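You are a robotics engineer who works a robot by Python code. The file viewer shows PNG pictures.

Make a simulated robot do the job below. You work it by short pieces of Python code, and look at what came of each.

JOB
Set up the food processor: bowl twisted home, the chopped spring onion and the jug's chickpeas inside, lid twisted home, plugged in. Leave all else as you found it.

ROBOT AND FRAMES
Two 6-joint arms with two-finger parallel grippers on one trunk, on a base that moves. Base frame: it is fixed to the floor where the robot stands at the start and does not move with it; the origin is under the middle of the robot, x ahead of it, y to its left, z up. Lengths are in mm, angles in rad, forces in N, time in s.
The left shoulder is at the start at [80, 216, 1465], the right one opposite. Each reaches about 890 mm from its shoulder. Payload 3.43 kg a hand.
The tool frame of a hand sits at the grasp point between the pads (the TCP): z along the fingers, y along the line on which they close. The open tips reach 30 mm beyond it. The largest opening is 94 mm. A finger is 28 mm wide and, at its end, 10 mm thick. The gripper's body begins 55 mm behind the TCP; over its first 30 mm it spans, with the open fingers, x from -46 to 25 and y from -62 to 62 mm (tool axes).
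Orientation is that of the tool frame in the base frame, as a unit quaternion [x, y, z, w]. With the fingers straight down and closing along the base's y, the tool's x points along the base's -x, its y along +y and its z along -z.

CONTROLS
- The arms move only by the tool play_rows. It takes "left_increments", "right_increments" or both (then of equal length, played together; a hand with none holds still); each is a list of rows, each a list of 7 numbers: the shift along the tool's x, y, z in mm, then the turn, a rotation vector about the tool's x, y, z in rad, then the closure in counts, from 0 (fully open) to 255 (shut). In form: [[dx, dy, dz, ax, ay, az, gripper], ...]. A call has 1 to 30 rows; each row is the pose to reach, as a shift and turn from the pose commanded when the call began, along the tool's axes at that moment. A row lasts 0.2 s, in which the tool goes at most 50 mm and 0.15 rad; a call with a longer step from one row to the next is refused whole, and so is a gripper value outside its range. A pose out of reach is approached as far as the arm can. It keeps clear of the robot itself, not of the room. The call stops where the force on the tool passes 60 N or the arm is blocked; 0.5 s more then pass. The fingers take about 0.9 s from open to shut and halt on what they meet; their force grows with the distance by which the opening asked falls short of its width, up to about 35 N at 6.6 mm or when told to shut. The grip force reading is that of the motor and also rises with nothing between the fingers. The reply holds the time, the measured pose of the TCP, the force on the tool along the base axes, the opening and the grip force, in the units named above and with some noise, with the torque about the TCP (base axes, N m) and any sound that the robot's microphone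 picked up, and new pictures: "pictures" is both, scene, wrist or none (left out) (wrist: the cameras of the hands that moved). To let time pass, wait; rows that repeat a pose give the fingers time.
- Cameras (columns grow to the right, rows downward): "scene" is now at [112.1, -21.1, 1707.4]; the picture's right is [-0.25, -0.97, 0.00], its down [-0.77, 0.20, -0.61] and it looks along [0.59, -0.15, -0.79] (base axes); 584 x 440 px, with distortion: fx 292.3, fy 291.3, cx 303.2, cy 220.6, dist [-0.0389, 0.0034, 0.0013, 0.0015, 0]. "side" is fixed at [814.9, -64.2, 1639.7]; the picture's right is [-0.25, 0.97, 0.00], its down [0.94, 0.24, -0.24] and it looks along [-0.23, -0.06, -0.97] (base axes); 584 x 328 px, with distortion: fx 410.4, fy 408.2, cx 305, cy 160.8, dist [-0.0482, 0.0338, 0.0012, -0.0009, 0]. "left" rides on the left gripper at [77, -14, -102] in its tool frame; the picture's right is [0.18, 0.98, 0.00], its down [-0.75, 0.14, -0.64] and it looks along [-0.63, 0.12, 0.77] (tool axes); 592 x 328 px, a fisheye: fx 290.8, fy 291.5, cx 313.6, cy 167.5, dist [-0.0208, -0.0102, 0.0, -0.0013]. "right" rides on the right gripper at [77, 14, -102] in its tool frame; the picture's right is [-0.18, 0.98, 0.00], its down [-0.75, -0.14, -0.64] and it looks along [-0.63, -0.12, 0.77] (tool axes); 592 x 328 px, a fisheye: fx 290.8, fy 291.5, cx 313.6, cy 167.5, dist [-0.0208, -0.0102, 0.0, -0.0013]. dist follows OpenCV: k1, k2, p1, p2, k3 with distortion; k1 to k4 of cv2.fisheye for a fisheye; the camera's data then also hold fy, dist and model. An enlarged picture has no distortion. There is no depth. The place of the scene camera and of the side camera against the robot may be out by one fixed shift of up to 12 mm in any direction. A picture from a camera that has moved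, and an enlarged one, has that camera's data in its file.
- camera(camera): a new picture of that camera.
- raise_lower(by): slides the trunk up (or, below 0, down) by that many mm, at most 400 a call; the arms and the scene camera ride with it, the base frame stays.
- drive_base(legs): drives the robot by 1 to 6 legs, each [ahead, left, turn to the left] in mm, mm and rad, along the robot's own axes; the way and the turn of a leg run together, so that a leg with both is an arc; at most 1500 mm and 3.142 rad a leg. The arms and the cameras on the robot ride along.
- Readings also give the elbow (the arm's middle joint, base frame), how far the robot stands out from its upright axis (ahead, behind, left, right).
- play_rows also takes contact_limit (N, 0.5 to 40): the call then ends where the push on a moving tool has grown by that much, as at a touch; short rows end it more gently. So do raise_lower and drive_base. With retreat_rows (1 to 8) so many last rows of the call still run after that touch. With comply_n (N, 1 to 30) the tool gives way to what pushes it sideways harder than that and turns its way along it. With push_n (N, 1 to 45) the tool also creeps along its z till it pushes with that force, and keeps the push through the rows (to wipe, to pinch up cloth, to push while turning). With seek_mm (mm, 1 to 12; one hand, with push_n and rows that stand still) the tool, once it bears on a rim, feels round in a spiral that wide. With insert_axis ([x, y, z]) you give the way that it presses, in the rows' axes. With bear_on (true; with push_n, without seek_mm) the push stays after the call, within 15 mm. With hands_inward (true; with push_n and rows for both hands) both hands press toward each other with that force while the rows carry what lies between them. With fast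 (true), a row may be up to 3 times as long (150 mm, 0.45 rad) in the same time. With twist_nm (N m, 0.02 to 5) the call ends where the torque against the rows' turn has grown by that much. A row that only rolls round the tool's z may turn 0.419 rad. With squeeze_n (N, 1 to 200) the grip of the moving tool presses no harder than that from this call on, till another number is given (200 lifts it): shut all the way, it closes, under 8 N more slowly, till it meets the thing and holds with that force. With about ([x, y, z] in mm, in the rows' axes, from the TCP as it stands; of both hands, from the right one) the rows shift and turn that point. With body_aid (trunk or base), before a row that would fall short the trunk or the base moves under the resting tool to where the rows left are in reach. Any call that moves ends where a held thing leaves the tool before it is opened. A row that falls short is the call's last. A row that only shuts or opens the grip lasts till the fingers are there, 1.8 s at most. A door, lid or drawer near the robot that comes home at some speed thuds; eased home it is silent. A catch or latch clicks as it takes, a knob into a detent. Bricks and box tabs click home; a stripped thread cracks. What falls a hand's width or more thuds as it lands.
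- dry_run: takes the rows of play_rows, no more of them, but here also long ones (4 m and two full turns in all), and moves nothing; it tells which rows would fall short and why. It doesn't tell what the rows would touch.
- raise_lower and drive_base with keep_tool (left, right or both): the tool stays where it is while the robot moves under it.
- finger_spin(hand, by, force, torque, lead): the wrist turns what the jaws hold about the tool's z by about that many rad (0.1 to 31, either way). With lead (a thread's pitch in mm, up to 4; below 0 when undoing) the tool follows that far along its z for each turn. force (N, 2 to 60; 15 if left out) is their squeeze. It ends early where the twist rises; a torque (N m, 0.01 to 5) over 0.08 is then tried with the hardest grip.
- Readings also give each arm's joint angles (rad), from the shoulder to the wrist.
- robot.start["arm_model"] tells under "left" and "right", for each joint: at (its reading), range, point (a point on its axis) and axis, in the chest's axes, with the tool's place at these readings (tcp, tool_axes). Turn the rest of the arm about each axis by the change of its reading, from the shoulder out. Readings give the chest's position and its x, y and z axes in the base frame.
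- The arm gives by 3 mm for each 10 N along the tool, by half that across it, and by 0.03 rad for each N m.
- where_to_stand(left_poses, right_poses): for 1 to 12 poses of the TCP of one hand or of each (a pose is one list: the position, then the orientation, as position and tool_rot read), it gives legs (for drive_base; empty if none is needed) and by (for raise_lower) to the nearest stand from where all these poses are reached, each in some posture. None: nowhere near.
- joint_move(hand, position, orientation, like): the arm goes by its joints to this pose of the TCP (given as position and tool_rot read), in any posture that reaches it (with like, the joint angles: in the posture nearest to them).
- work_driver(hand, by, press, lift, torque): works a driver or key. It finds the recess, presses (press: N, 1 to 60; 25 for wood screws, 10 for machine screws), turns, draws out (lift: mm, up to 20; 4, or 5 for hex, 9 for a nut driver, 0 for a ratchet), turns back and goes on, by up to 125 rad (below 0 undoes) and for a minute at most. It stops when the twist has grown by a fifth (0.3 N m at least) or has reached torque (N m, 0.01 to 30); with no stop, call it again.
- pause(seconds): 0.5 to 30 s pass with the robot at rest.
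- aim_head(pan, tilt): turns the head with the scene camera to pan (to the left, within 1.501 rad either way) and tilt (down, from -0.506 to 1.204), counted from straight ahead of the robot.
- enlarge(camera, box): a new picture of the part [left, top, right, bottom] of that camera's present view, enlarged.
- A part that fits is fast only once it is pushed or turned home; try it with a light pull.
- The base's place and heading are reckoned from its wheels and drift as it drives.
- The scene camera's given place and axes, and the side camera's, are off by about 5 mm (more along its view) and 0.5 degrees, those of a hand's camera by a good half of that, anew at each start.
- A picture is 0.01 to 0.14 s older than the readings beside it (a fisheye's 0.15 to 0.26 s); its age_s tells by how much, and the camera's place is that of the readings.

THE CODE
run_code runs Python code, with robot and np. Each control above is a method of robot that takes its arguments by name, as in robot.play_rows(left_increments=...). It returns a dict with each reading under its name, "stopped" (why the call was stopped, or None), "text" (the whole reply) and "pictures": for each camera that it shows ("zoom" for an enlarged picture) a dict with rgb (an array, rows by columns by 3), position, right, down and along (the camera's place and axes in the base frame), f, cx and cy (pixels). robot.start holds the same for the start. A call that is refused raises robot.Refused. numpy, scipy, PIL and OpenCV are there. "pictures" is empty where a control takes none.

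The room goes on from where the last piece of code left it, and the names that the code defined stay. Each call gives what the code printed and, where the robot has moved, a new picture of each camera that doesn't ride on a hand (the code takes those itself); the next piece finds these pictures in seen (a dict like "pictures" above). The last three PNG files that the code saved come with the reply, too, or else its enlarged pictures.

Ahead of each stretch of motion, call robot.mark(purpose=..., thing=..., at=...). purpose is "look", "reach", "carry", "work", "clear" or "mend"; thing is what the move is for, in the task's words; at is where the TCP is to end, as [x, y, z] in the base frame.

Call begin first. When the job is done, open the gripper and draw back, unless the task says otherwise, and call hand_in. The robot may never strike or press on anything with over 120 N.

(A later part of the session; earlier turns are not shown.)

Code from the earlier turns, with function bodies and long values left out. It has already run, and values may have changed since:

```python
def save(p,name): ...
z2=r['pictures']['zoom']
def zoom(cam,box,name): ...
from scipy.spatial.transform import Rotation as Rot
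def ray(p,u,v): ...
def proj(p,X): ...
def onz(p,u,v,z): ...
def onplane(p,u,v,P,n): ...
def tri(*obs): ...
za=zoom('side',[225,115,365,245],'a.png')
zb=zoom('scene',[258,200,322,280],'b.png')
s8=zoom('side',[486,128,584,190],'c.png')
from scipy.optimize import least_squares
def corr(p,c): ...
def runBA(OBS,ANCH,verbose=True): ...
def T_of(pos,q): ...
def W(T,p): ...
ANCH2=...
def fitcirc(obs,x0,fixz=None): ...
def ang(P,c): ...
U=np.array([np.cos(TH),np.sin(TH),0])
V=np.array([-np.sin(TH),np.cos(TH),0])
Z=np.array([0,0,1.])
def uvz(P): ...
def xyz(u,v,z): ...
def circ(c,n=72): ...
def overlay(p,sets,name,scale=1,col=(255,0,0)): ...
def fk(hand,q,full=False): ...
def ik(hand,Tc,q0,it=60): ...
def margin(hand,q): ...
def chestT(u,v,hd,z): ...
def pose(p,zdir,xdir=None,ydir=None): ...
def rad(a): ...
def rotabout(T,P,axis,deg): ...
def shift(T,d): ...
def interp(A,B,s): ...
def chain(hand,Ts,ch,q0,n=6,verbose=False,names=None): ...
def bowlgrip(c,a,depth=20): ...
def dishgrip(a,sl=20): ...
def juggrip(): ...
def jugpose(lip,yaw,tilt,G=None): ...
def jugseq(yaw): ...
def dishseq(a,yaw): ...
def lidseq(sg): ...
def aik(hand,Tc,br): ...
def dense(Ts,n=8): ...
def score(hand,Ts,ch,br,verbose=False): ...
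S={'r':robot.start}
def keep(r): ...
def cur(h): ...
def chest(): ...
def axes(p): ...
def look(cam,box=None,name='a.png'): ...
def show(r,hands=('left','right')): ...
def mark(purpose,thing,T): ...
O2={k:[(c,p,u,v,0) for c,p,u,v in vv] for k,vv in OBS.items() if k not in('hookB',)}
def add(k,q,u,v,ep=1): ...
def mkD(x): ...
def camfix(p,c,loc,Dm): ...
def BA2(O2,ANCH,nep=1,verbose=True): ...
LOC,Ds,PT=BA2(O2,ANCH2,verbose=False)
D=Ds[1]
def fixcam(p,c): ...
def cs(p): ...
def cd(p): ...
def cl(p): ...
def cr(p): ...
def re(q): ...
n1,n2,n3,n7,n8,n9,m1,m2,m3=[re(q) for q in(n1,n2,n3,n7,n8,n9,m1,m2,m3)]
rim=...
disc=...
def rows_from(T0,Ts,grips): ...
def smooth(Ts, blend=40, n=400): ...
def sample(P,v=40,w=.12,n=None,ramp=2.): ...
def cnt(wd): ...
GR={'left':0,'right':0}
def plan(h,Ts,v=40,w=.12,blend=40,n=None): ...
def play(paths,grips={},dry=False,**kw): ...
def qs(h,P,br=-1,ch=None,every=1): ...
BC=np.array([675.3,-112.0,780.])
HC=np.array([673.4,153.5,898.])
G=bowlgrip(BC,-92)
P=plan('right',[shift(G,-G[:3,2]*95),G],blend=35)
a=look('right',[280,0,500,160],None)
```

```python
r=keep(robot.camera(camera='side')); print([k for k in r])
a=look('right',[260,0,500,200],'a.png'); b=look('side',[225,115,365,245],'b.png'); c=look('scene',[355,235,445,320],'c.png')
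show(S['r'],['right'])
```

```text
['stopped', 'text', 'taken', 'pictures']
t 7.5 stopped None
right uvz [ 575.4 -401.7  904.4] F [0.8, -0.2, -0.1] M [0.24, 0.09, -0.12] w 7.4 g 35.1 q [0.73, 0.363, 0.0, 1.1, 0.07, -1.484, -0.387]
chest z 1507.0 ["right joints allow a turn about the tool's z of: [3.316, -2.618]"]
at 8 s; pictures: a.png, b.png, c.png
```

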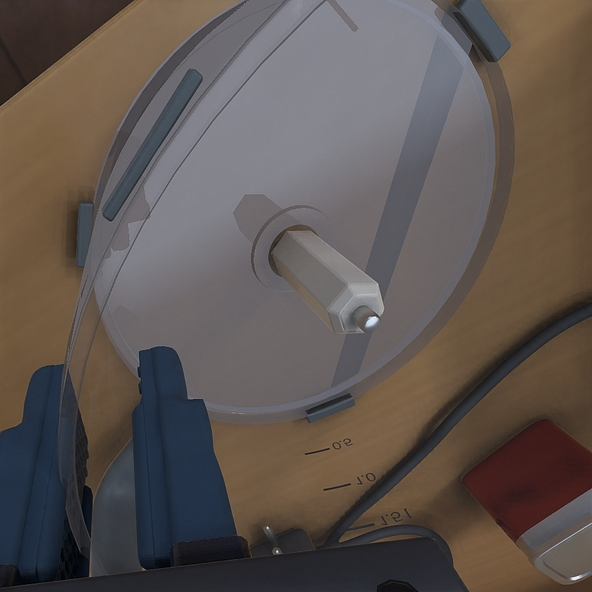

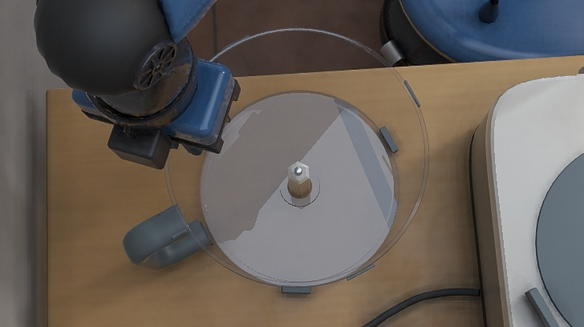

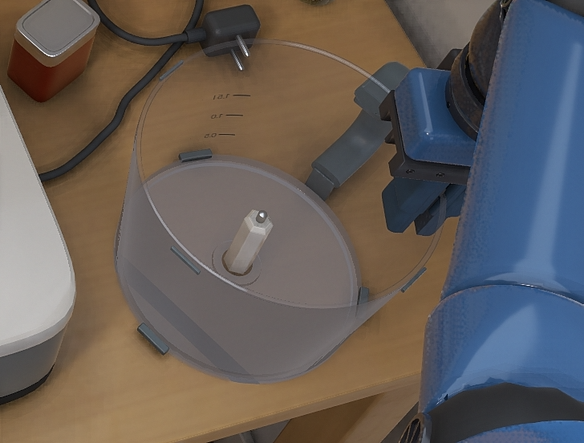

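```python
sp=tri((b,298,171),(c,261,215));print(sp,uvz(sp[0]))
T0=cur('right'); BCn=np.array([*sp[0][:2],780.])
H=shift(T0,HC-BCn+Z*30)
P=plan('right',[shift(T0,Z*150+V*15),H],v=36,blend=45)
qs('right',P,every=2)
play({'right':P},dry=True)
```

```text
(array([ 676.  , -106.23,  858.69]), array([0.19, 0.19])) [ 608.45 -313.12  858.69]
[ 575. -401.  913.] [ 0.73  0.36  0.    1.13  0.07 -1.51 -0.39] 0 0.49
[ 575. -395.  973.] [ 0.72  0.32  0.    1.37  0.07 -1.72 -0.36] 0 0.29
[ 578. -380. 1040.] [ 0.69  0.32  0.    1.58  0.08 -1.92 -0.32] 0 0.08
[ 599. -318. 1054.] [ 0.56  0.28  0.    1.69  0.08 -1.98 -0.18] 0 0.03
[ 621. -253. 1053.] [ 0.4   0.25  0.    1.73  0.08 -1.98 -0.02] 0 0.03
[ 643. -187. 1053.] [ 0.24  0.25  0.    1.73  0.08 -1.96  0.14] 0 0.04
[ 654. -154. 1052.] [ 0.16  0.26  0.    1.71  0.08 -1.95  0.22] 0 0.05
dry 13 every row is in reach
at 8 s; pictures: scene, side
```

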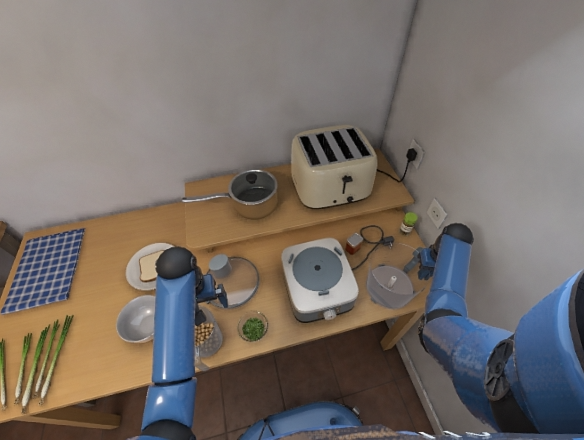

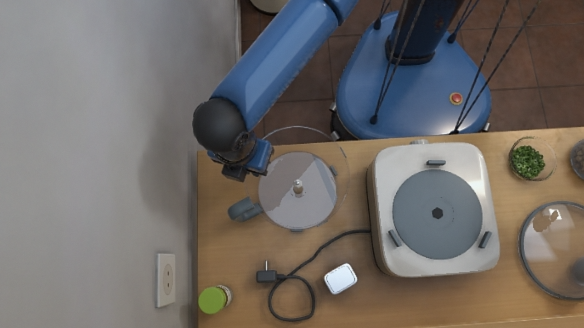

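```python
mark('carry','bowl',shift(T0,HC-BCn))
r=play({'right':plan('right',[shift(T0,Z*135+V*10)],v=36)})
a=look('right',[260,0,500,200],'a.png'); b=look('side',[225,85,385,235],'b.png'); c=look('scene',[355,215,455,310],'c.png')
```

```text
t 9.2 stopped None
right uvz [ 576.8 -391.5 1039.4] F [-0.5, -0.7, -4.1] M [-0.25, 0.03, 0.0] w 7.4 g 34.7 q [0.707, 0.34, 0.0, 1.557, 0.063, -1.918, -0.337]
chest z 1507.0 ["right joints allow a turn about the tool's z of: [3.316, -2.618]"]
at 9 s; pictures: scene, side, a.png, b.png, c.png
```

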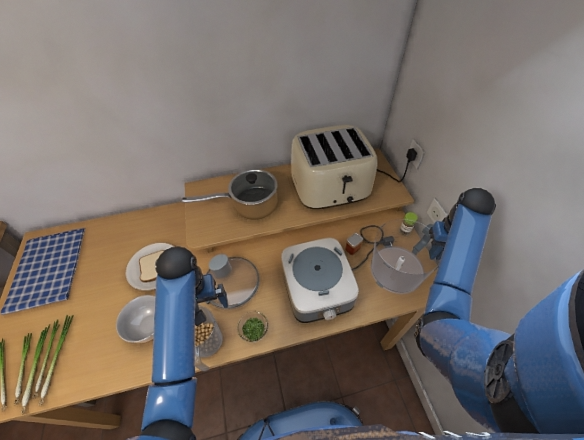

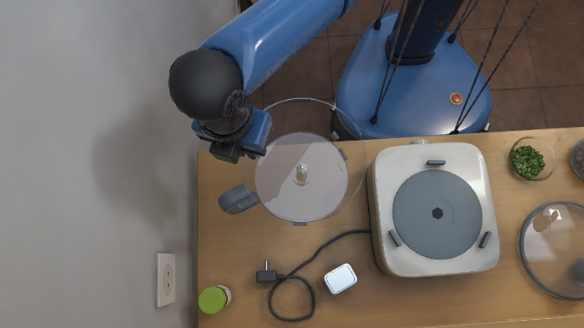

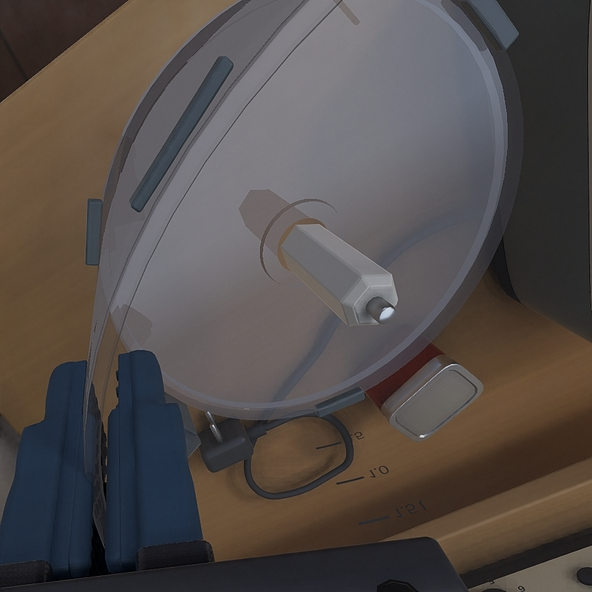

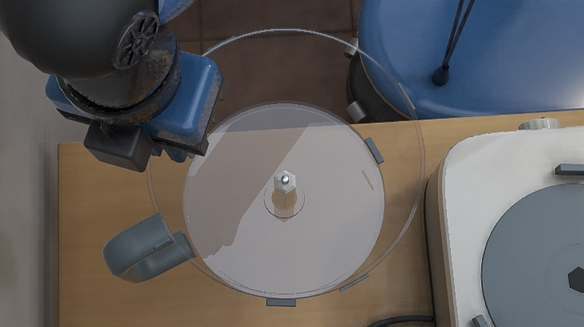

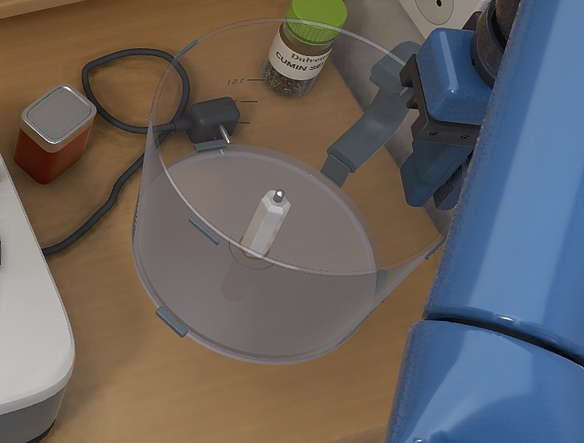

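```python
BM={'spin':PT['spin'],
'l13':tri((cd(za),289,288),(cs(zb),231,189),(n7,512,296)),
'l132':tri((cd(za),382,139),(cs(zb),207,377),(n7,542,139)),
'r133':tri((cd(za),405,93),(cs(zb),180,279),(n7,483,166)),
'r42':tri((cd(za),350,271),(cs(zb),147,102)),
'r-137':tri((cd(za),227,40),(cs(zb),408,239),(n7,194,113))}
print(BM)
BM={k:(v if k=='spin' else v[0])-BC for k,v in BM.items()}; BM['l-107']=PT['lugA']-BC
print({k:(ang(v,[0,0]),round(v[2],1)) for k,v in BM.items()})
def fitpose(M,obs,T0):
    def mk(x):
        T=T0.copy();T[:3,3]+=x[:3];T[:3,:3]=Rot.from_rotvec(x[3:]/100).as_matrix()@T0[:3,:3];return T
    def res(x):
        T=mk(x);return np.concatenate([proj(p,W(T,M[k]))[0]-[u,v] for p,k,u,v in obs])
    s=least_squares(res,np.zeros(6),loss='soft_l1');print('res',s.fun.round(1));return mk(s.x)
T=np.eye(4);T[:3,3]=BCn+Z*135+V*10
TB=fitpose(BM,[(b,'spin',285,179),(c,'spin',279,196),(a,'spin',383,311),(b,'l13',281,302),(c,'l13',212,145),(a,'l13',340,402),(b,'l132',374,150),(c,'l132',171,320),(b,'r133',407,96),(c,'r133',204,231),(b,'r42',354,283),(c,'r42',185,48),(a,'r-137',182,133),(a,'l-107',93,232)],T)
print(TB[:3,3],np.degrees(Rot.from_matrix(TB[:3,:3]).as_rotvec()),'expected',T[:3,3])
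```

```text
{'spin': array([ 675.07, -111.69,  859.49]), 'l13': (array([758.79, -93.31, 789.17]), array([0.26, 0.69, 0.45])), 'l132': (array([619.02, -49.24, 789.82]), array([0.45, 0.38, 0.78])), 'r133': (array([612.46, -42.12, 920.07]), array([0.42, 0.44, 0.69])), 'r42': (array([745.8 , -47.8 , 917.77]), array([1.83, 1.83])), 'r-137': (array([ 606.48, -175.64,  919.72]), array([1.13, 1.  , 0.25]))}
{'spin': ((127.2, 0.4), np.float64(79.5)), 'l13': ((12.6, 85.6), np.float64(9.2)), 'l132': ((131.9, 84.3), np.float64(9.8)), 'r133': ((132.0, 94.0), np.float64(140.1)), 'r42': ((42.3, 95.4), np.float64(137.8)), 'r-137': ((-137.2, 93.7), np.float64(139.7)), 'l-107': ((-107.2, 85.8), np.float64(5.8))}
res [-1.8 -0.9  1.8  1.6  2.8 -1.2 -2.1  1.1 -0.2  0.7  1.1  2.6 -2.   2.1  0.6  0.4 -3.   1.   0.6  2.3 -2.5 -0.2  2.4  4.9  0.8  0.6  1.  -0.7]
[ 672.86 -100.43  909.04] [-0.85 -0.34  0.28] expected [672.86 -96.74 915.  ]
at 9 s; pictures: none, as the robot has not moved
```

```python
BinT=np.linalg.inv(cur('right'))@TB
def bowlat(p,yaw):
    T=np.eye(4);T[:3,:3]=Rot.from_euler('z',yaw,degrees=True).as_matrix();T[:3,3]=p;return T@np.linalg.inv(BinT)
P=plan('right',[bowlat(TB[:3,3]*[1,1,0]+V*40+Z*927,0),bowlat(HC+Z*27,-3)],v=38,blend=30)
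qs('right',P,every=2)
r=play({'right':P})
r=keep(robot.pause(seconds=0.5));show(r,['right'])
a=look('right',[260,0,500,200],'a.png'); b=look('side',[365,125,525,275],'b.png'); c=look('scene',[275,205,375,305],'c.png')
```

```text
[ 577. -383. 1043.] [ 0.7   0.33  0.    1.58  0.07 -1.94 -0.32] 0 0.07
[ 588. -323. 1056.] [ 0.58  0.27  0.    1.71  0.08 -2.   -0.18] 0 0.01
[ 614. -254. 1055.] [ 0.41  0.24  0.    1.75  0.09 -2.    0.  ] 0 0.01
[ 639. -185. 1054.] [ 0.24  0.24  0.    1.74  0.09 -1.98  0.19] 0 0.03
[ 652. -151. 1054.] [ 0.16  0.26  0.    1.72  0.08 -1.96  0.28] 0 0.04
t 11.4 stopped None
right uvz [ 652.9 -151.9 1055.9] F [0.8, 0.0, -3.1] M [-0.29, 0.08, 0.01] w 7.4 g 35.1 q [0.157, 0.26, 0.0, 1.73, 0.087, -1.972, 0.284]
chest z 1507.0 ["right joints allow a turn about the tool's z of: [2.618, -3.142]"]
t 11.9 stopped None
right uvz [ 653.  -151.8 1056. ] F [0.4, -0.2, -4.3] M [-0.3, 0.06, -0.04] w 7.4 g 34.5 q [0.157, 0.26, 0.0, 1.73, 0.087, -1.972, 0.284]
chest z 1507.0 []
at 12 s; pictures: scene, side, a.png, b.png, c.png
```

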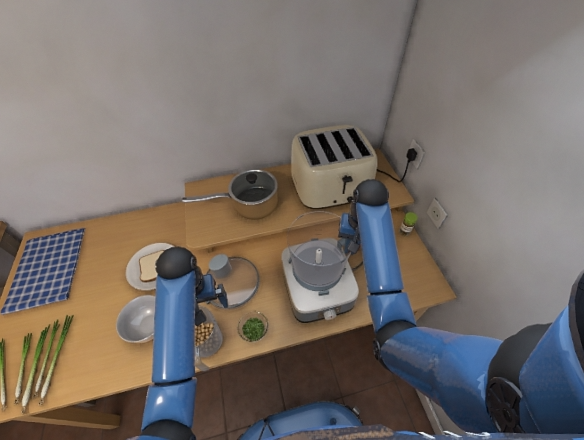

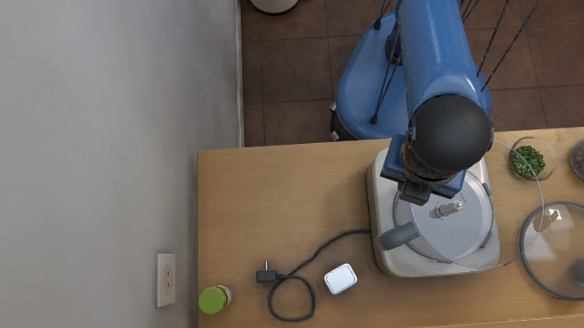

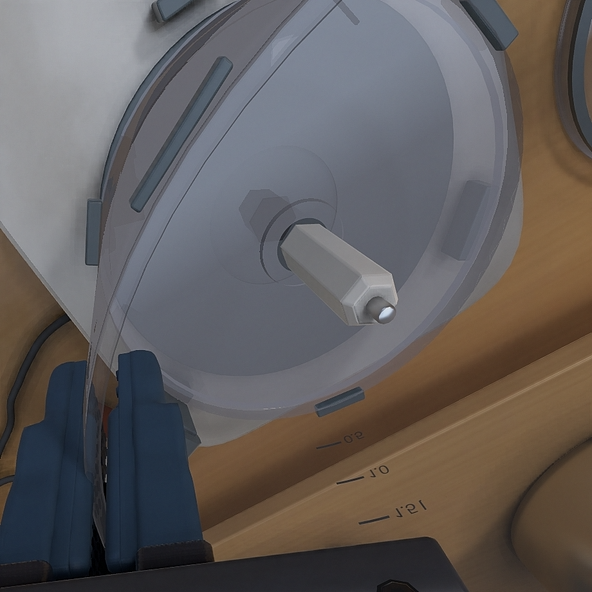

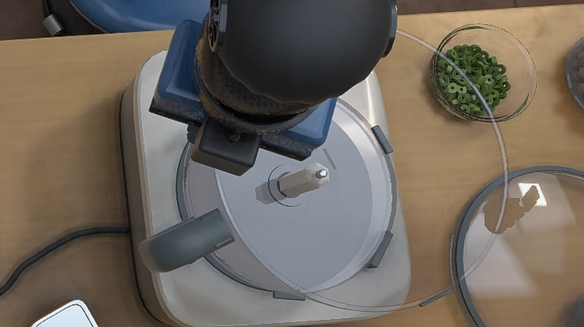

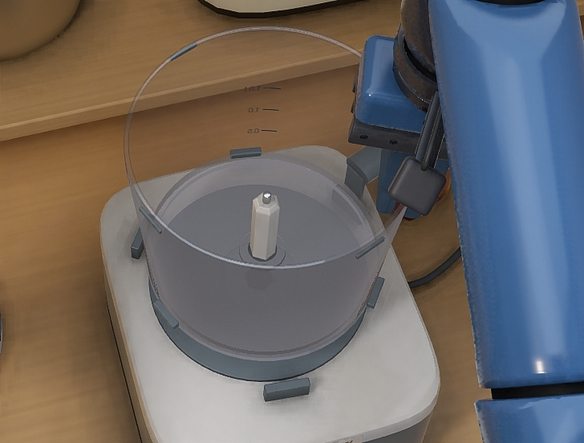

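```python
TB2=fitpose(BM,[(b,'spin',322,174),(c,'spin',268,197),(a,'spin',383,311),(b,'l13',290,296),(c,'l13',246,152),(a,'l13',340,402),(b,'l132',382,139),(c,'l132',165,314),(c,'l-107',375,291),(b,'r42',436,297),(c,'r42',184,52),(c,'r133',152,219),(c,'r-137',370,246),(a,'r-137',182,133),(a,'l-107',93,232)],cur('right')@BinT)
print(TB2[:3,3]-HC,np.degrees(Rot.from_matrix(TB2[:3,:3]).as_rotvec()),'by hand',(cur('right')@BinT)[:3,3]-HC)
print(proj(c,PT['hookF']),proj(a,PT['hookF']))
overlay(c,[circ(disc[0])],'c.png',1.5);overlay(a,[circ(disc[0]),circ([*HC,26])],'a.png',1.3)
```

```text
res [-0.5 -1.7 -0.6 -1.   4.9 -3.3 -1.3  0.  -0.4 -1.7  2.9  0.4 -1.4  0.8  1.7 -2.9  2.   2.1 -2.4  0.8 -0.5  0.1 -0.8  0.4  1.6  1.9  0.   0.5 -0.3 -1.1]
[ 0.13 -1.62 31.56] [-0.03  0.18 -2.46] by hand [ 1.3  -0.61 29.09]
[[285.5  384.34]] [[206.53 -22.22]]
at 12 s; pictures: c.png, a.png
```

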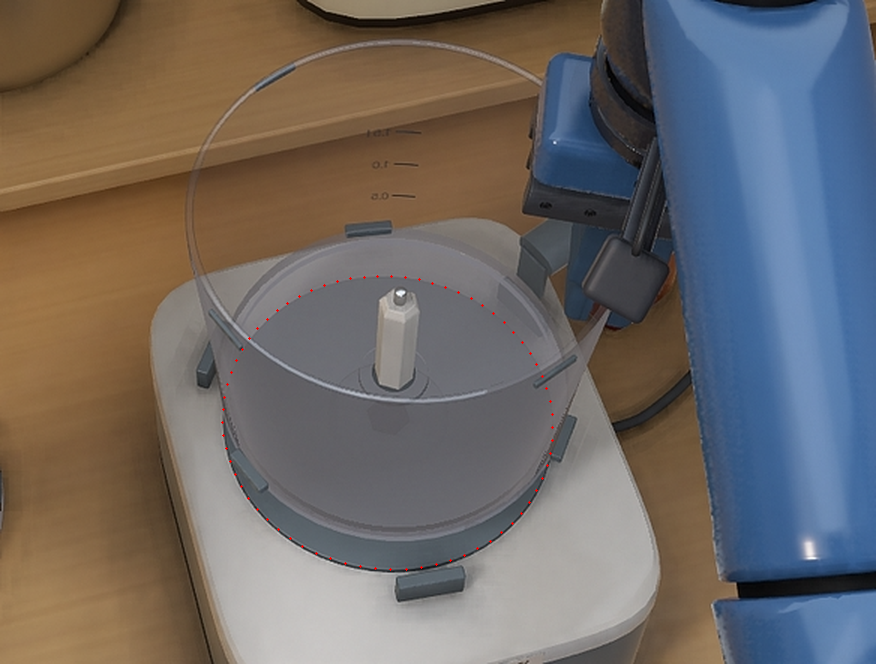

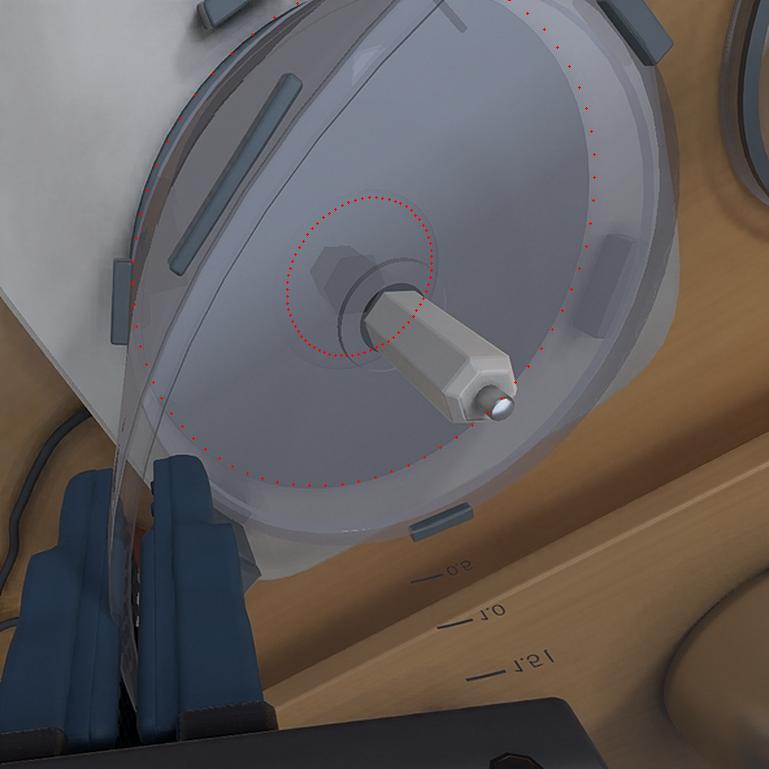

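```python
BinT=np.linalg.inv(cur('right'))@TB2
T0=cur('right')
P=[shift(T0,[0,1*min(1,k/2),-d]) for k,d in enumerate([5,10,15,20,24,27,30,32,34,36,38],1)]
r=play({'right':P},contact_limit=7)
print((cur('right')@BinT)[:3,3]-HC)
b=look('side',[365,125,525,275],'b.png'); c=look('scene',[275,205,375,305],'c.png')
```

```text
t 14.8 stopped stopped in row 11 (right hand): the force on the tool changed by as much as was asked; the commanded pose now lies on the row's line, as far along as the tool got
right uvz [ 651.6 -150.5 1022.1] F [-0.4, -2.7, -1.5] M [-0.26, -0.11, 0.04] w 7.4 g 35.3 q [0.154, 0.234, 0.0, 1.656, 0.082, -1.868, 0.274]
chest z 1507.0 ["right joints allow a turn about the tool's z of: [2.618, -3.142]", "stopped in row 11 (right hand): the force on the tool changed by as much as was asked; the commanded pose now lies on the row's line, as far along as the tool got"]
[-0.94 -0.34 -1.96]
at 15 s; pictures: scene, side, b.png, c.png
```

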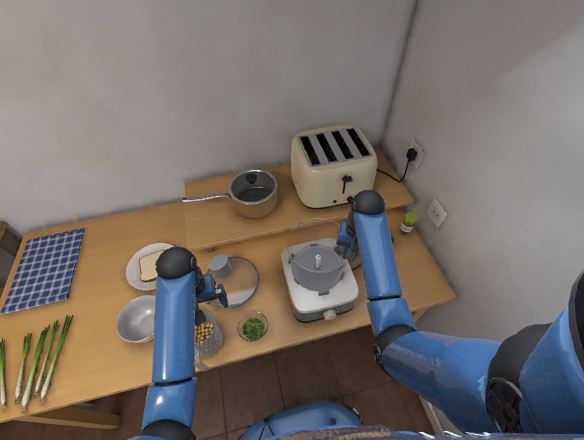

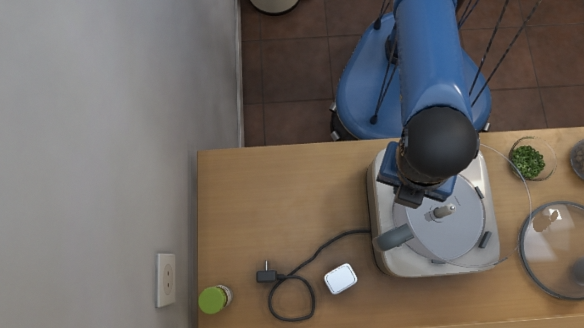

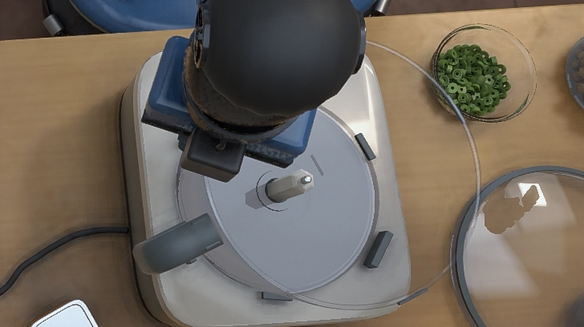

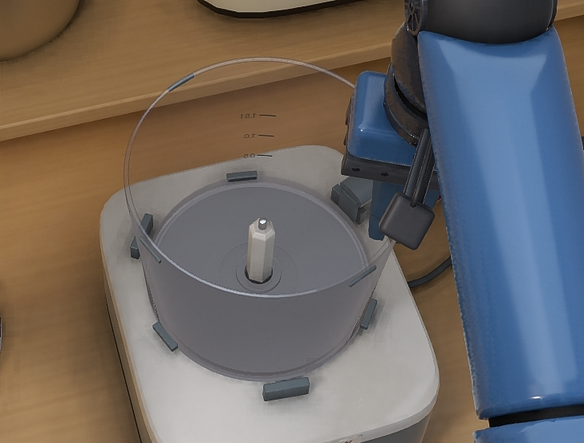

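```python
def twist(h,center,deg,step=3.5,shiftz=0,**kw):
    T=cur(h); Ti=np.linalg.inv(T); ab=W(Ti,center); ax=Ti[:3,:3]@Z
    n=int(np.ceil(abs(deg)/step)); fr=np.r_[.4,np.ones(n)].cumsum(); fr/=fr[-1]
    rows=[[*(ax*shiftz).round(3).tolist(),*(ax*np.radians(deg)*f).round(5).tolist(),GR[h]] for f in fr]
    r=keep(robot.play_rows(**{h+'_increments':rows},about=ab.round(2).tolist(),pictures='none',**kw)); show(r,[h]); return r
def yawof(T): return np.degrees(Rot.from_matrix(T[:3,:3]).as_rotvec())
def axtorque(h,center):
    r=S['r'];F=D[:3,:3]@r[h+'_ft_force'];M=D[:3,:3]@r[h+'_ft_torque'];return M+np.cross((cur(h)[:3,3]-center)/1000,F)
mark('work','bowl',rotabout(cur('right'),HC,Z,-58))
cen=np.array([*((cur('right')@BinT)[:2,3]+HC[:2])/2,cur('right')[2,3]])
r=twist('right',cen,-68,push_n=5,twist_nm=1.2)
TBn=cur('right')@BinT; print(TBn[:3,3]-HC,yawof(TBn),axtorque('right',cen))
b=look('side',[365,125,525,275],'b.png'); c=look('scene',[275,205,375,305],'c.png')
```

```text
t 20.7 stopped None
right uvz [ 594.2  -63.5 1021.6] F [-5.1, -5.8, 1.7] M [0.16, 0.19, 0.83] w 12.0 g 35.2 q [-0.094, 0.047, 0.0, 1.892, 0.002, -1.864, 1.66]
chest z 1505.9 ["right joints allow a turn about the tool's z of: [1.222, -4.538]"]
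[-3.75  4.36 -2.8 ] [  0.26   0.41 -68.87] [0.11 0.34 1.21]
at 21 s; pictures: scene, side, b.png, c.png
```

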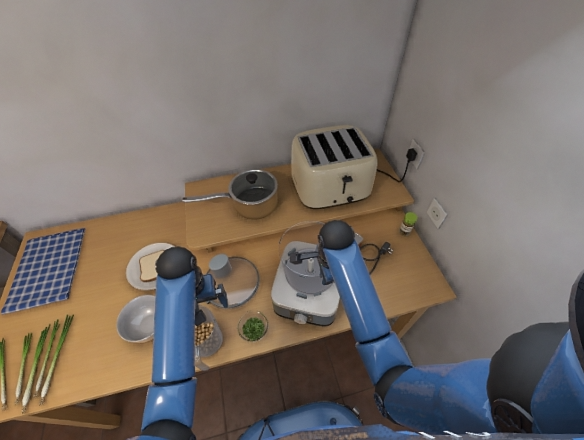

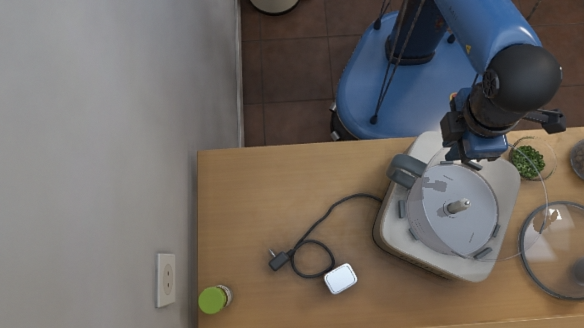

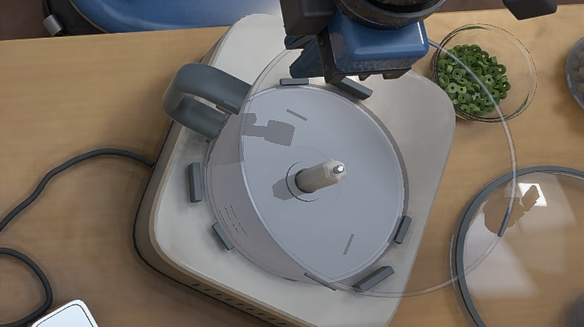

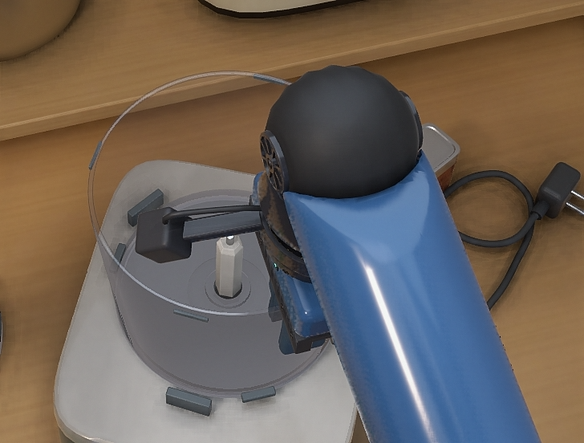

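```python
print(r['text'])
b=look('side',[385,140,515,290],'b.png'); a=look('right',[200,0,560,260],'a.png'); c=look('scene',[265,235,355,335],'c.png')
```

```text
t: 20.7
left_position: [488.1, 454.6, 1016.0]
left_tool_rot: [-0.155, 0.988, 0.0, -0.001]
left_ft_force: [0.4, -0.2, -0.7]
left_ft_torque: [0.0, 0.0, 0.01]
left_width: 93.9
left_gripper_force: 0.1
left_joint angles: [-0.152, 0.108, 0.0, 1.803, 0.0, -1.911, 0.152]
left_elbow: [179.9, 406.5, 1148.1]
right_position: [584.7, 132.2, 1021.6]
right_tool_rot: [0.587, 0.809, 0.035, 0.02]
right_ft_force: [-5.1, -5.8, 1.7]
right_ft_torque: [0.16, 0.19, 0.83]
right_width: 12.0
right_gripper_force: 35.2
right_joint angles: [-0.094, 0.047, 0.0, 1.892, 0.002, -1.864, 1.66]
right_elbow: [287.4, 7.2, 1146.1]
right joints allow a turn about the tool's z of: [1.222, -4.538]
trunk travel left (down, up): [-838.0, 2.0]
robot x, y, heading: [98.6, 164.5, 0.31]
stands out: [508.0, 337.0, 354.0, 364.0]
chest position: [93.5, 163.6, 1505.9]
chest axes: [[0.9522, 0.3054, 0.001], [-0.3054, 0.9522, 0.0002], [-0.0009, -0.0005, 1.0]]
head pan, tilt: [-0.251, 0.913]
at 21 s; pictures: b.png, a.png, c.png
```

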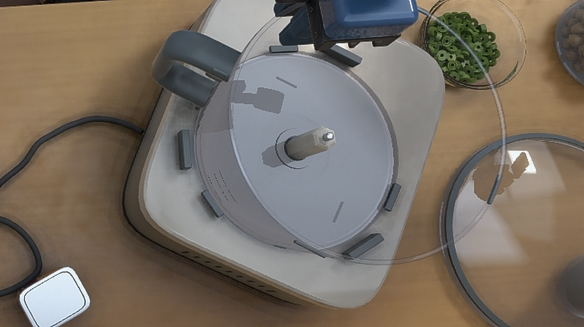

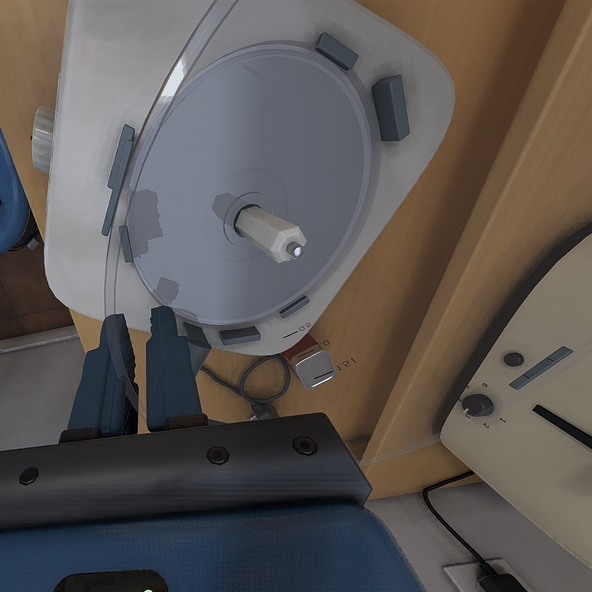

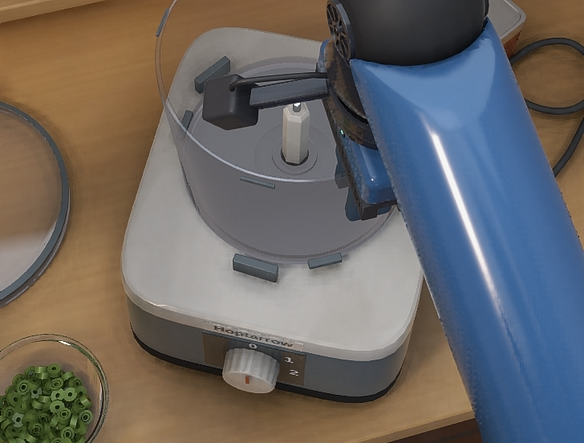

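```python
hk=PT['hookF']-HC; print(ang(hk,[0,0]),hk)
hr,ha=np.hypot(*hk[:2]),np.degrees(np.arctan2(hk[1],hk[0]))
AMd={'hF':hk,'hR':rad(ha+120)*hr+Z*hk[2],'hL':rad(ha-120)*hr+Z*hk[2],'knob':PT['knob']-HC}
T=np.eye(4);T[:3,3]=HC;T=rotabout(T,HC,Z,-25)
TA=fitpose(AMd,[(b,'hR',187,149),(b,'hL',366,246),(c,'hF',256,263),(c,'knob',247,383),(a,'hL',398,106),(a,'hR',241,337),(c,'hL',211,69)],T)
print('base',TA[:3,3]-HC,yawof(TA))
TB3=fitpose(BM,[(b,'spin',329,136),(c,'spin',297,106),(a,'spin',296,250),(b,'l-107',284,48),(b,'l13',212,203),(b,'l132',393,197),(c,'l-107',325,260),(a,'l132',339,50),(a,'l13',294,305),(c,'r-137',257,184),(b,'r42',310,248),(b,'r133',495,185),(c,'r133',162,22),(a,'r-137',118,180)],cur('right')@BinT)
print('bowl',TB3[:3,3]-HC,yawof(TB3)); print('rel',(np.linalg.inv(TA)@TB3)[:3,3],yawof(np.linalg.inv(TA)@TB3))
```

```text
(-167.0, 91.7) [-89.35 -20.62  12.74]
res [-0.3 -0.5 -0.8 -0.4 -0.8 -0.1  2.  -4.   0.1 -3.8 -1.1 -0.6  1.3 -0.1]
base [-13.19  22.09  -0.03] [ -0.55  -1.05 -27.69]
res [  0.3  -0.8  -0.1  -3.5  -0.5  -5.5  -3.8   0.3  -0.1   1.3  -1.6  -0.4   1.5   1.   -0.1  -5.9   0.5   0.8   2.8  -1.8  -0.9   0.6  -0.4   2.    1.4  -1.5
 -14.1  -0.7]
bowl [-13.12  21.71  -0.21] [  0.21  -0.56 -55.6 ]
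rel [ 0.24 -0.3  -0.19] [  0.33   0.71 -27.91]
at 21 s; pictures: none, as the robot has not moved
```

```python
T0=cur('right')
T1=shift(rotabout(T0,T0[:3,3],Z,12),[-.7,-.7,.7])
mark('work','bowl',T1)
r=play({'right':plan('right',[T1],w=.08)+[T1]})
T0=cur('right');print(axtorque('right',TA[:3,3]))
r=play({'right':[shift(T0,Z*d) for d in(1,2,3,4,5,6,7,8)]},contact_limit=12)
print(cur('right')[:3,3]-T0[:3,3])
a=look('right',[200,0,560,260],'a.png'); c=look('scene',[265,235,355,335],'c.png')
```

```text
t 22.2 stopped None
right uvz [ 595.9  -61.2 1022.2] F [-5.0, 0.6, -0.2] M [-0.3, -0.02, 0.41] w 7.6 g 35.5 q [-0.091, 0.045, 0.0, 1.895, 0.009, -1.862, 1.466]
chest z 1506.0 ["right joints allow a turn about the tool's z of: [1.396, -4.363]"]
[-0.36 -0.66  0.13]
t 24.4 stopped stopped in row 8 (right hand): the force on the tool changed by as much as was asked; the commanded pose now lies on the row's line, as far along as the tool got
right uvz [ 595.7  -61.2 1022.2] F [-4.0, 1.3, -3.2] M [-0.27, -0.09, 0.25] w 7.4 g 34.6 q [-0.091, 0.045, 0.0, 1.897, 0.012, -1.864, 1.464]
chest z 1508.3 ["right joints allow a turn about the tool's z of: [1.396, -4.363]", "stopped in row 8 (right hand): the force on the tool changed by as much as was asked; the commanded pose now lies on the row's line, as far along as the tool got"]
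[-0.2 -0.   0. ]
at 24 s; pictures: scene, side, a.png, c.png
```

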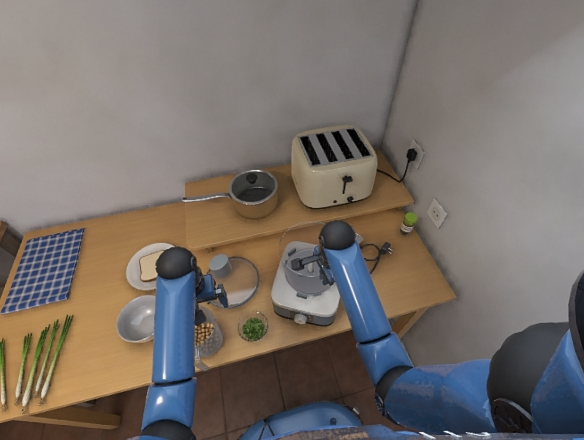

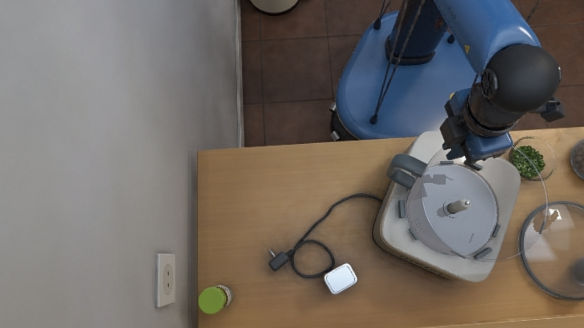

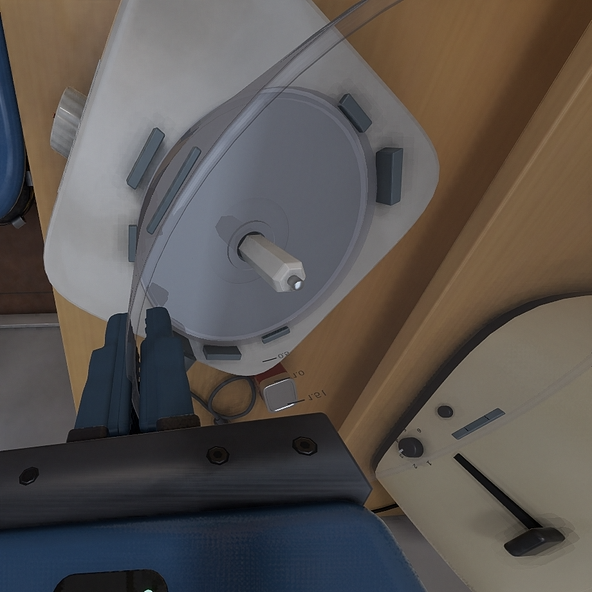

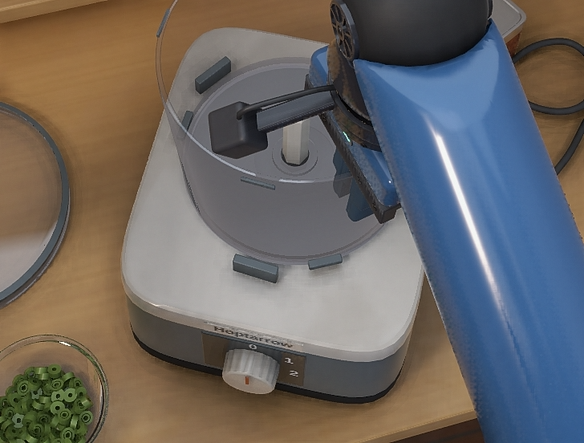

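```python
for uv in [(385,110),(403,240),(165,100),(178,260),(260,50),(330,43),(290,298)]:
    print(uv,(uvz(onz(cd(z2),*uv,890))-uvz(HC)).round(1))
for uv in [(100,190),(130,320),(200,409),(400,360),(437,310)]:
    print('foot',(uvz(onz(n1,*uv,780))-uvz(HC)).round(1))
print('seam',[(uvz(onz(n1,*uv,868))-uvz(HC)).round(1) for uv in[(125,270),(100,150),(200,365),(260,352)]])
dish=fitcirc([(cd(s8),[(268,42),(409,175),(305,280),(166,130),(370,90),(200,70),(375,250)]),(n3,[(305,345),(375,275),(436,330),(365,405),(325,297),(418,380)]),(m3,[(76,110),(340,428),(517,230),(150,320),(470,370)])],[540,330,830,45]);print('dish',dish,uvz(dish[0][:3]))
A0=np.eye(4);A0[:3,:3]=np.stack([U,V,Z],1);A0[:3,3]=HC
A1=shift(rotabout(A0,HC,Z,-27.7),[-13.2,22,0])
def pusher(A,y,x=-68,z=-35,tilt=45):
    tip=W(A,[x,y,z]); zd=-V*np.sin(np.radians(tilt))-Z*np.cos(np.radians(tilt))
    return pose(tip-zd*30,zd,xdir=-U)
Pp=[pusher(A1,165,z=15),pusher(A1,128)]
P=plan('left',Pp,blend=30); qs('left',P); qs('left',[pusher(A0,115)])
```

```text
(385, 110) [-60.  109.4  -8. ]
(403, 240) [ 64.2 104.4  -8. ]
(165, 100) [ -84.2 -103.8   -8. ]
(178, 260) [  68.3 -108.1   -8. ]
(260, 50) [-128.6   -4.    -8. ]
(330, 43) [-131.2   66.6   -8. ]
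(290, 298) [109.1  -9.   -8. ]
foot [  59.7  106.8 -118. ]
foot [ -49.3  108.7 -118. ]
foot [-125.6   76.  -118. ]
foot [-128.9  -73.6 -118. ]
foot [-100.4 -113.5 -118. ]
seam [array([-48.7, 109.5, -30. ]), array([ 46.2, 105.7, -30. ]), array([-125.8,   77.2,  -30. ]), array([-127.6,   36.6,  -30. ])]
dish (array([497.59, 348.3 , 823.88,  48.26]), np.float64(2.5971825490274654)) [581.79 174.45 823.88]
[ 606.  270. 1012.] [-0.15  0.11  0.    1.78  0.03 -1.89  0.16] 0 0.12
[ 617.  257. 1003.] [-0.13  0.13  0.    1.72  0.12 -1.84  0.17] 0 0.17
[631. 240. 991.] [-0.11  0.16  0.    1.63  0.24 -1.76  0.16] 0 0.25
[645. 222. 979.] [-0.09  0.2   0.    1.52  0.35 -1.68  0.14] 0 0.33
[660. 205. 967.] [-0.08  0.24  0.    1.4   0.47 -1.59  0.11] 0 0.41
[674. 188. 955.] [-0.07  0.29  0.    1.25  0.59 -1.51  0.05] 0 0.5
[688. 170. 942.] [-0.06  0.35  0.    1.07  0.71 -1.42 -0.04] 0 0.59
[692. 146. 916.] [-0.09  0.42  0.    0.84  0.82 -1.29 -0.16] 0 0.72
[684. 131. 892.] [-0.12  0.45  0.    0.71  0.85 -1.19 -0.22] 0 0.67
[681. 125. 884.] [-0.13  0.47  0.    0.65  0.87 -1.16 -0.24] 0 0.62
[620.  71. 884.] [-0.29  0.26  0.    0.98  0.84 -1.13 -0.04] 0 0.87
at 24 s; pictures: none, as the robot has not moved
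```

```python
Pp=[pusher(A1,165,x=-78,z=15),pusher(A1,131,x=-78)]
mark('mend','food processor base',pusher(A1,120,x=-78))
r=play({'left':plan('left',Pp,blend=30)},{'left':list(np.linspace(60,255,6))})
n=A1[:3,1];T0=cur('left')
r=play({'left':[shift(T0,-n*d) for d in np.arange(3,20,2)]},contact_limit=3)
print(W(np.linalg.inv(A1),W(cur('left'),[0,0,30])))
b=look('side',[385,140,545,290],'b.png'); c=look('scene',[225,235,355,345],'c.png')
```

```text
t 26.8 stopped None
left uvz [675.4 132.  886.2] F [0.0, 0.4, 0.0] M [0.02, -0.01, 0.01] w 0.0 g 27.6 q [-0.12, 0.415, 0.0, 0.756, 0.848, -1.204, -0.209]
chest z 1508.2 ["left joints allow a turn about the tool's z of: [2.793, -3.142]"]
t 29.2 stopped stopped in row 9 (left hand): the force on the tool changed by as much as was asked; the commanded pose now lies on the row's line, as far along as the tool got
left uvz [667.2 117.  884.9] F [0.2, 0.3, -0.8] M [-0.01, 0.02, 0.01] w 0.0 g 27.4 q [-0.154, 0.391, 0.0, 0.789, 0.848, -1.187, -0.178]
chest z 1508.2 ["left joints allow a turn about the tool's z of: [2.793, -3.142]", "stopped in row 9 (left hand): the force on the tool changed by as much as was asked; the commanded pose now lies on the row's line, as far along as the tool got"]
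[-76.44 114.04 -34.35]
at 29 s; pictures: scene, side, b.png, c.png
```

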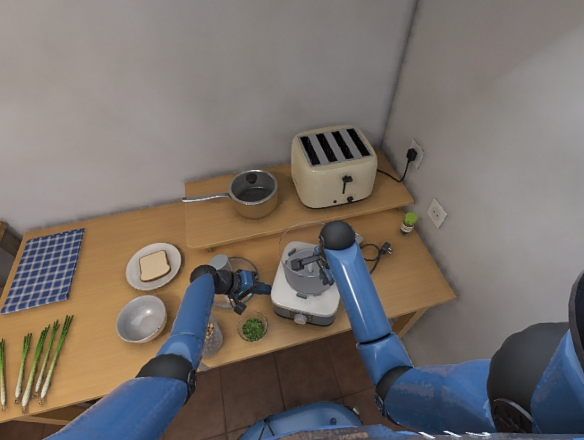

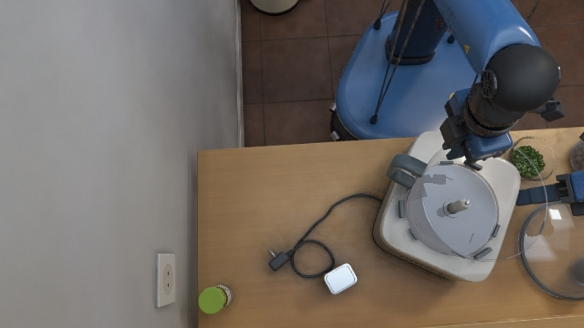

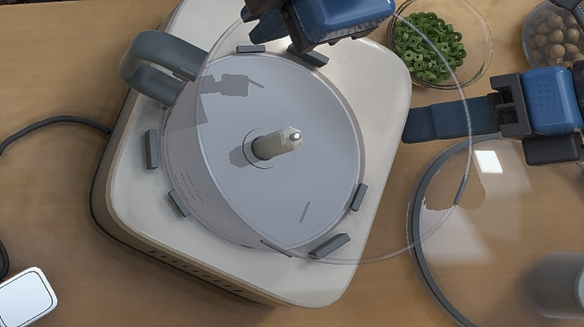

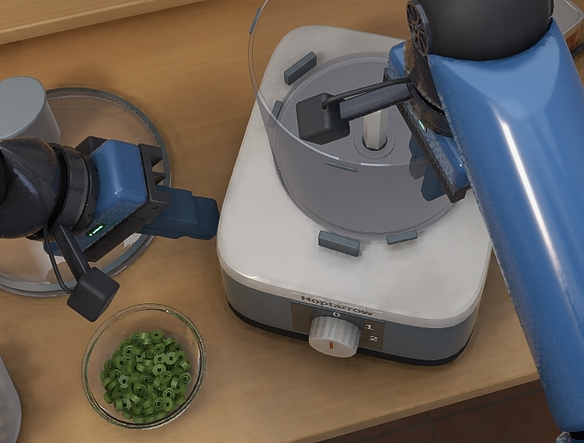

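```python
cen=np.array([*A1[:2,3],cur('right')[2,3]])
mark('work','bowl',rotabout(cur('right'),cen,Z,-6))
r=twist('right',cen,-6,step=1.5,twist_nm=2.0)
show(r,['left']);print(axtorque('right',cen),yawof(cur('right')@BinT))
b=look('side',[385,140,515,290],'b.png'); a=look('right',[200,0,560,260],'a.png'); c=look('scene',[265,235,355,335],'c.png')
```

```text
t 30.4 stopped None
right uvz [ 591.5  -56.4 1021.9] F [-1.4, -12.2, -0.7] M [-0.33, -0.13, 0.82] w 8.2 g 34.7 q [-0.108, 0.037, 0.0, 1.908, 0.01, -1.864, 1.56]
chest z 1506.9 ["right joints allow a turn about the tool's z of: [1.396, -4.538]"]
t 30.4 stopped None
left uvz [669.5 120.4 885.9] F [1.8, 10.7, -2.4] M [0.22, -0.05, 0.02] w 0.0 g 27.5 q [-0.15, 0.391, 0.0, 0.798, 0.84, -1.187, -0.175]
chest z 1506.9 ["right joints allow a turn about the tool's z of: [1.396, -4.538]"]
[-0.3  -0.19  1.75] [  0.11   0.53 -62.25]
at 30 s; pictures: scene, side, b.png, a.png, c.png
```

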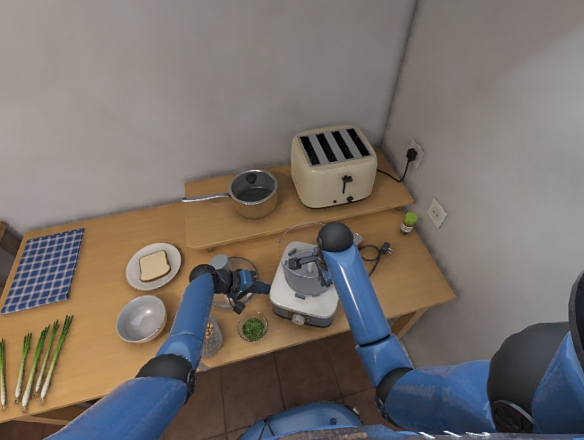

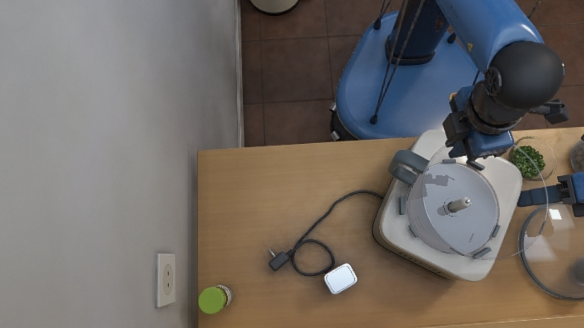

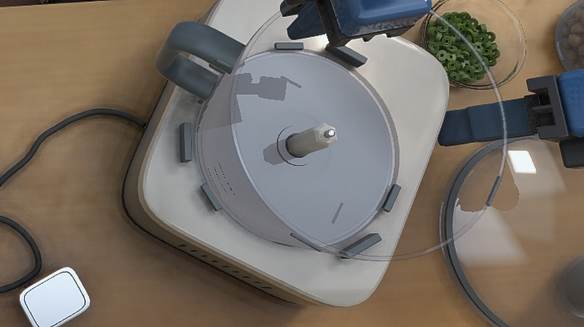

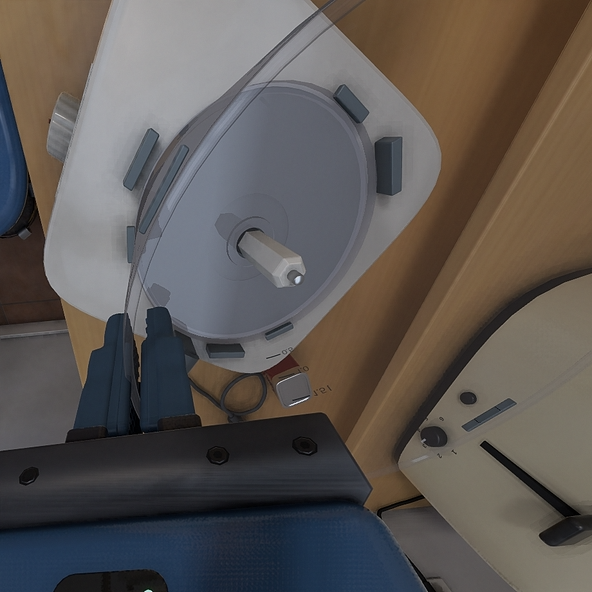

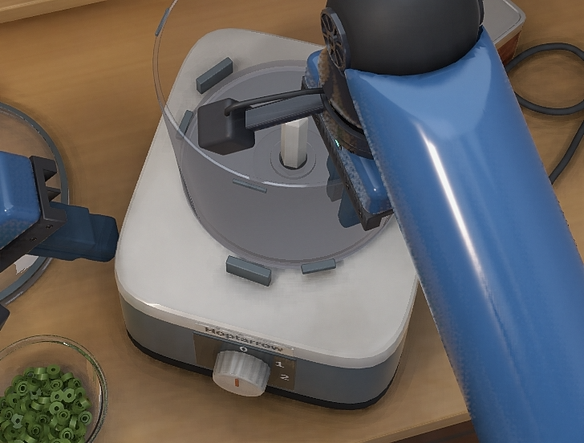

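```python
def fitboth(obsA,obsB,TA0,TB0):
    TA=fitpose(AMd,obsA,TA0);TB=fitpose(BM,obsB,TB0)
    print('base',TA[:3,3]-HC,yawof(TA),'bowl',TB[:3,3]-HC,yawof(TB),'rel',(np.linalg.inv(TA)@TB)[:3,3],yawof(np.linalg.inv(TA)@TB));return TA,TB
TA,TB3=fitboth([(b,'hR',187,141),(b,'hL',362,246),(c,'hF',249,266),(c,'knob',237,385),(a,'hL',394,165),(a,'hR',228,349),(c,'hL',214,72)],
[(b,'spin',331,132),(c,'spin',297,110),(a,'spin',296,277),(b,'l-107',289,45),(b,'l13',211,197),(b,'l132',393,198),(c,'l-107',319,265),(a,'l132',354,102),(a,'l13',279,329),(c,'r-137',249,186),(b,'r42',306,243),(b,'r133',495,191),(c,'r133',162,25)],TA,TB3)
cen=np.array([*TA[:2,3],cur('right')[2,3]])
mark('mend','food processor base',rotabout(cur('right'),cen,Z,18))
r=twist('right',cen,18,step=3.5,twist_nm=3.2)
show(r,['left']);print(axtorque('right',cen),yawof(cur('right')@BinT))
b=look('side',[385,140,515,290],'b.png'); a=look('right',[200,0,560,260],'a.png'); c=look('scene',[265,235,355,335],'c.png')
```

```text
res [-0.4  1.   0.2 -0.7 -0.6  0.1  0.1 -3.2 -1.4 -4.3 -3.4  0.9  0.4 -2.3]
res [ 0.7  0.1 -2.3 -4.3 -0.2 -3.7 -2.2  0.6 -0.3  0.1 -2.   0.6 -0.   0.8 -1.2 -2.6  0.2  2.2  0.3 -1.2 -0.3 -1.7  0.1 -1.4  0.7 -6.7]
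base [-15.48  22.87  -1.85] [  0.52  -0.79 -30.04] bowl [-15.36  22.33   0.91] [  0.11  -0.85 -58.47] rel [ 0.41 -0.38  2.75] [ -0.52  -0.33 -28.43]
t 32.2 stopped None
right uvz [ 599.8  -82.2 1021.9] F [-7.3, -3.0, -2.0] M [-0.02, -0.16, -0.04] w 7.3 g 35.4 q [-0.026, 0.061, 0.0, 1.876, 0.038, -1.869, 1.204]
chest z 1507.3 ["right joints allow a turn about the tool's z of: [1.745, -4.189]"]
t 32.2 stopped None
left uvz [667.3 117.7 886.6] F [-0.2, 0.2, -0.4] M [0.0, -0.01, -0.01] w 0.0 g 27.8 q [-0.155, 0.391, 0.0, 0.792, 0.848, -1.187, -0.176]
chest z 1507.3 ["right joints allow a turn about the tool's z of: [1.745, -4.189]"]
[ 0.11 -0.29 -0.33] [  0.14   0.51 -45.91]
at 32 s; pictures: scene, side, b.png, a.png, c.png
```

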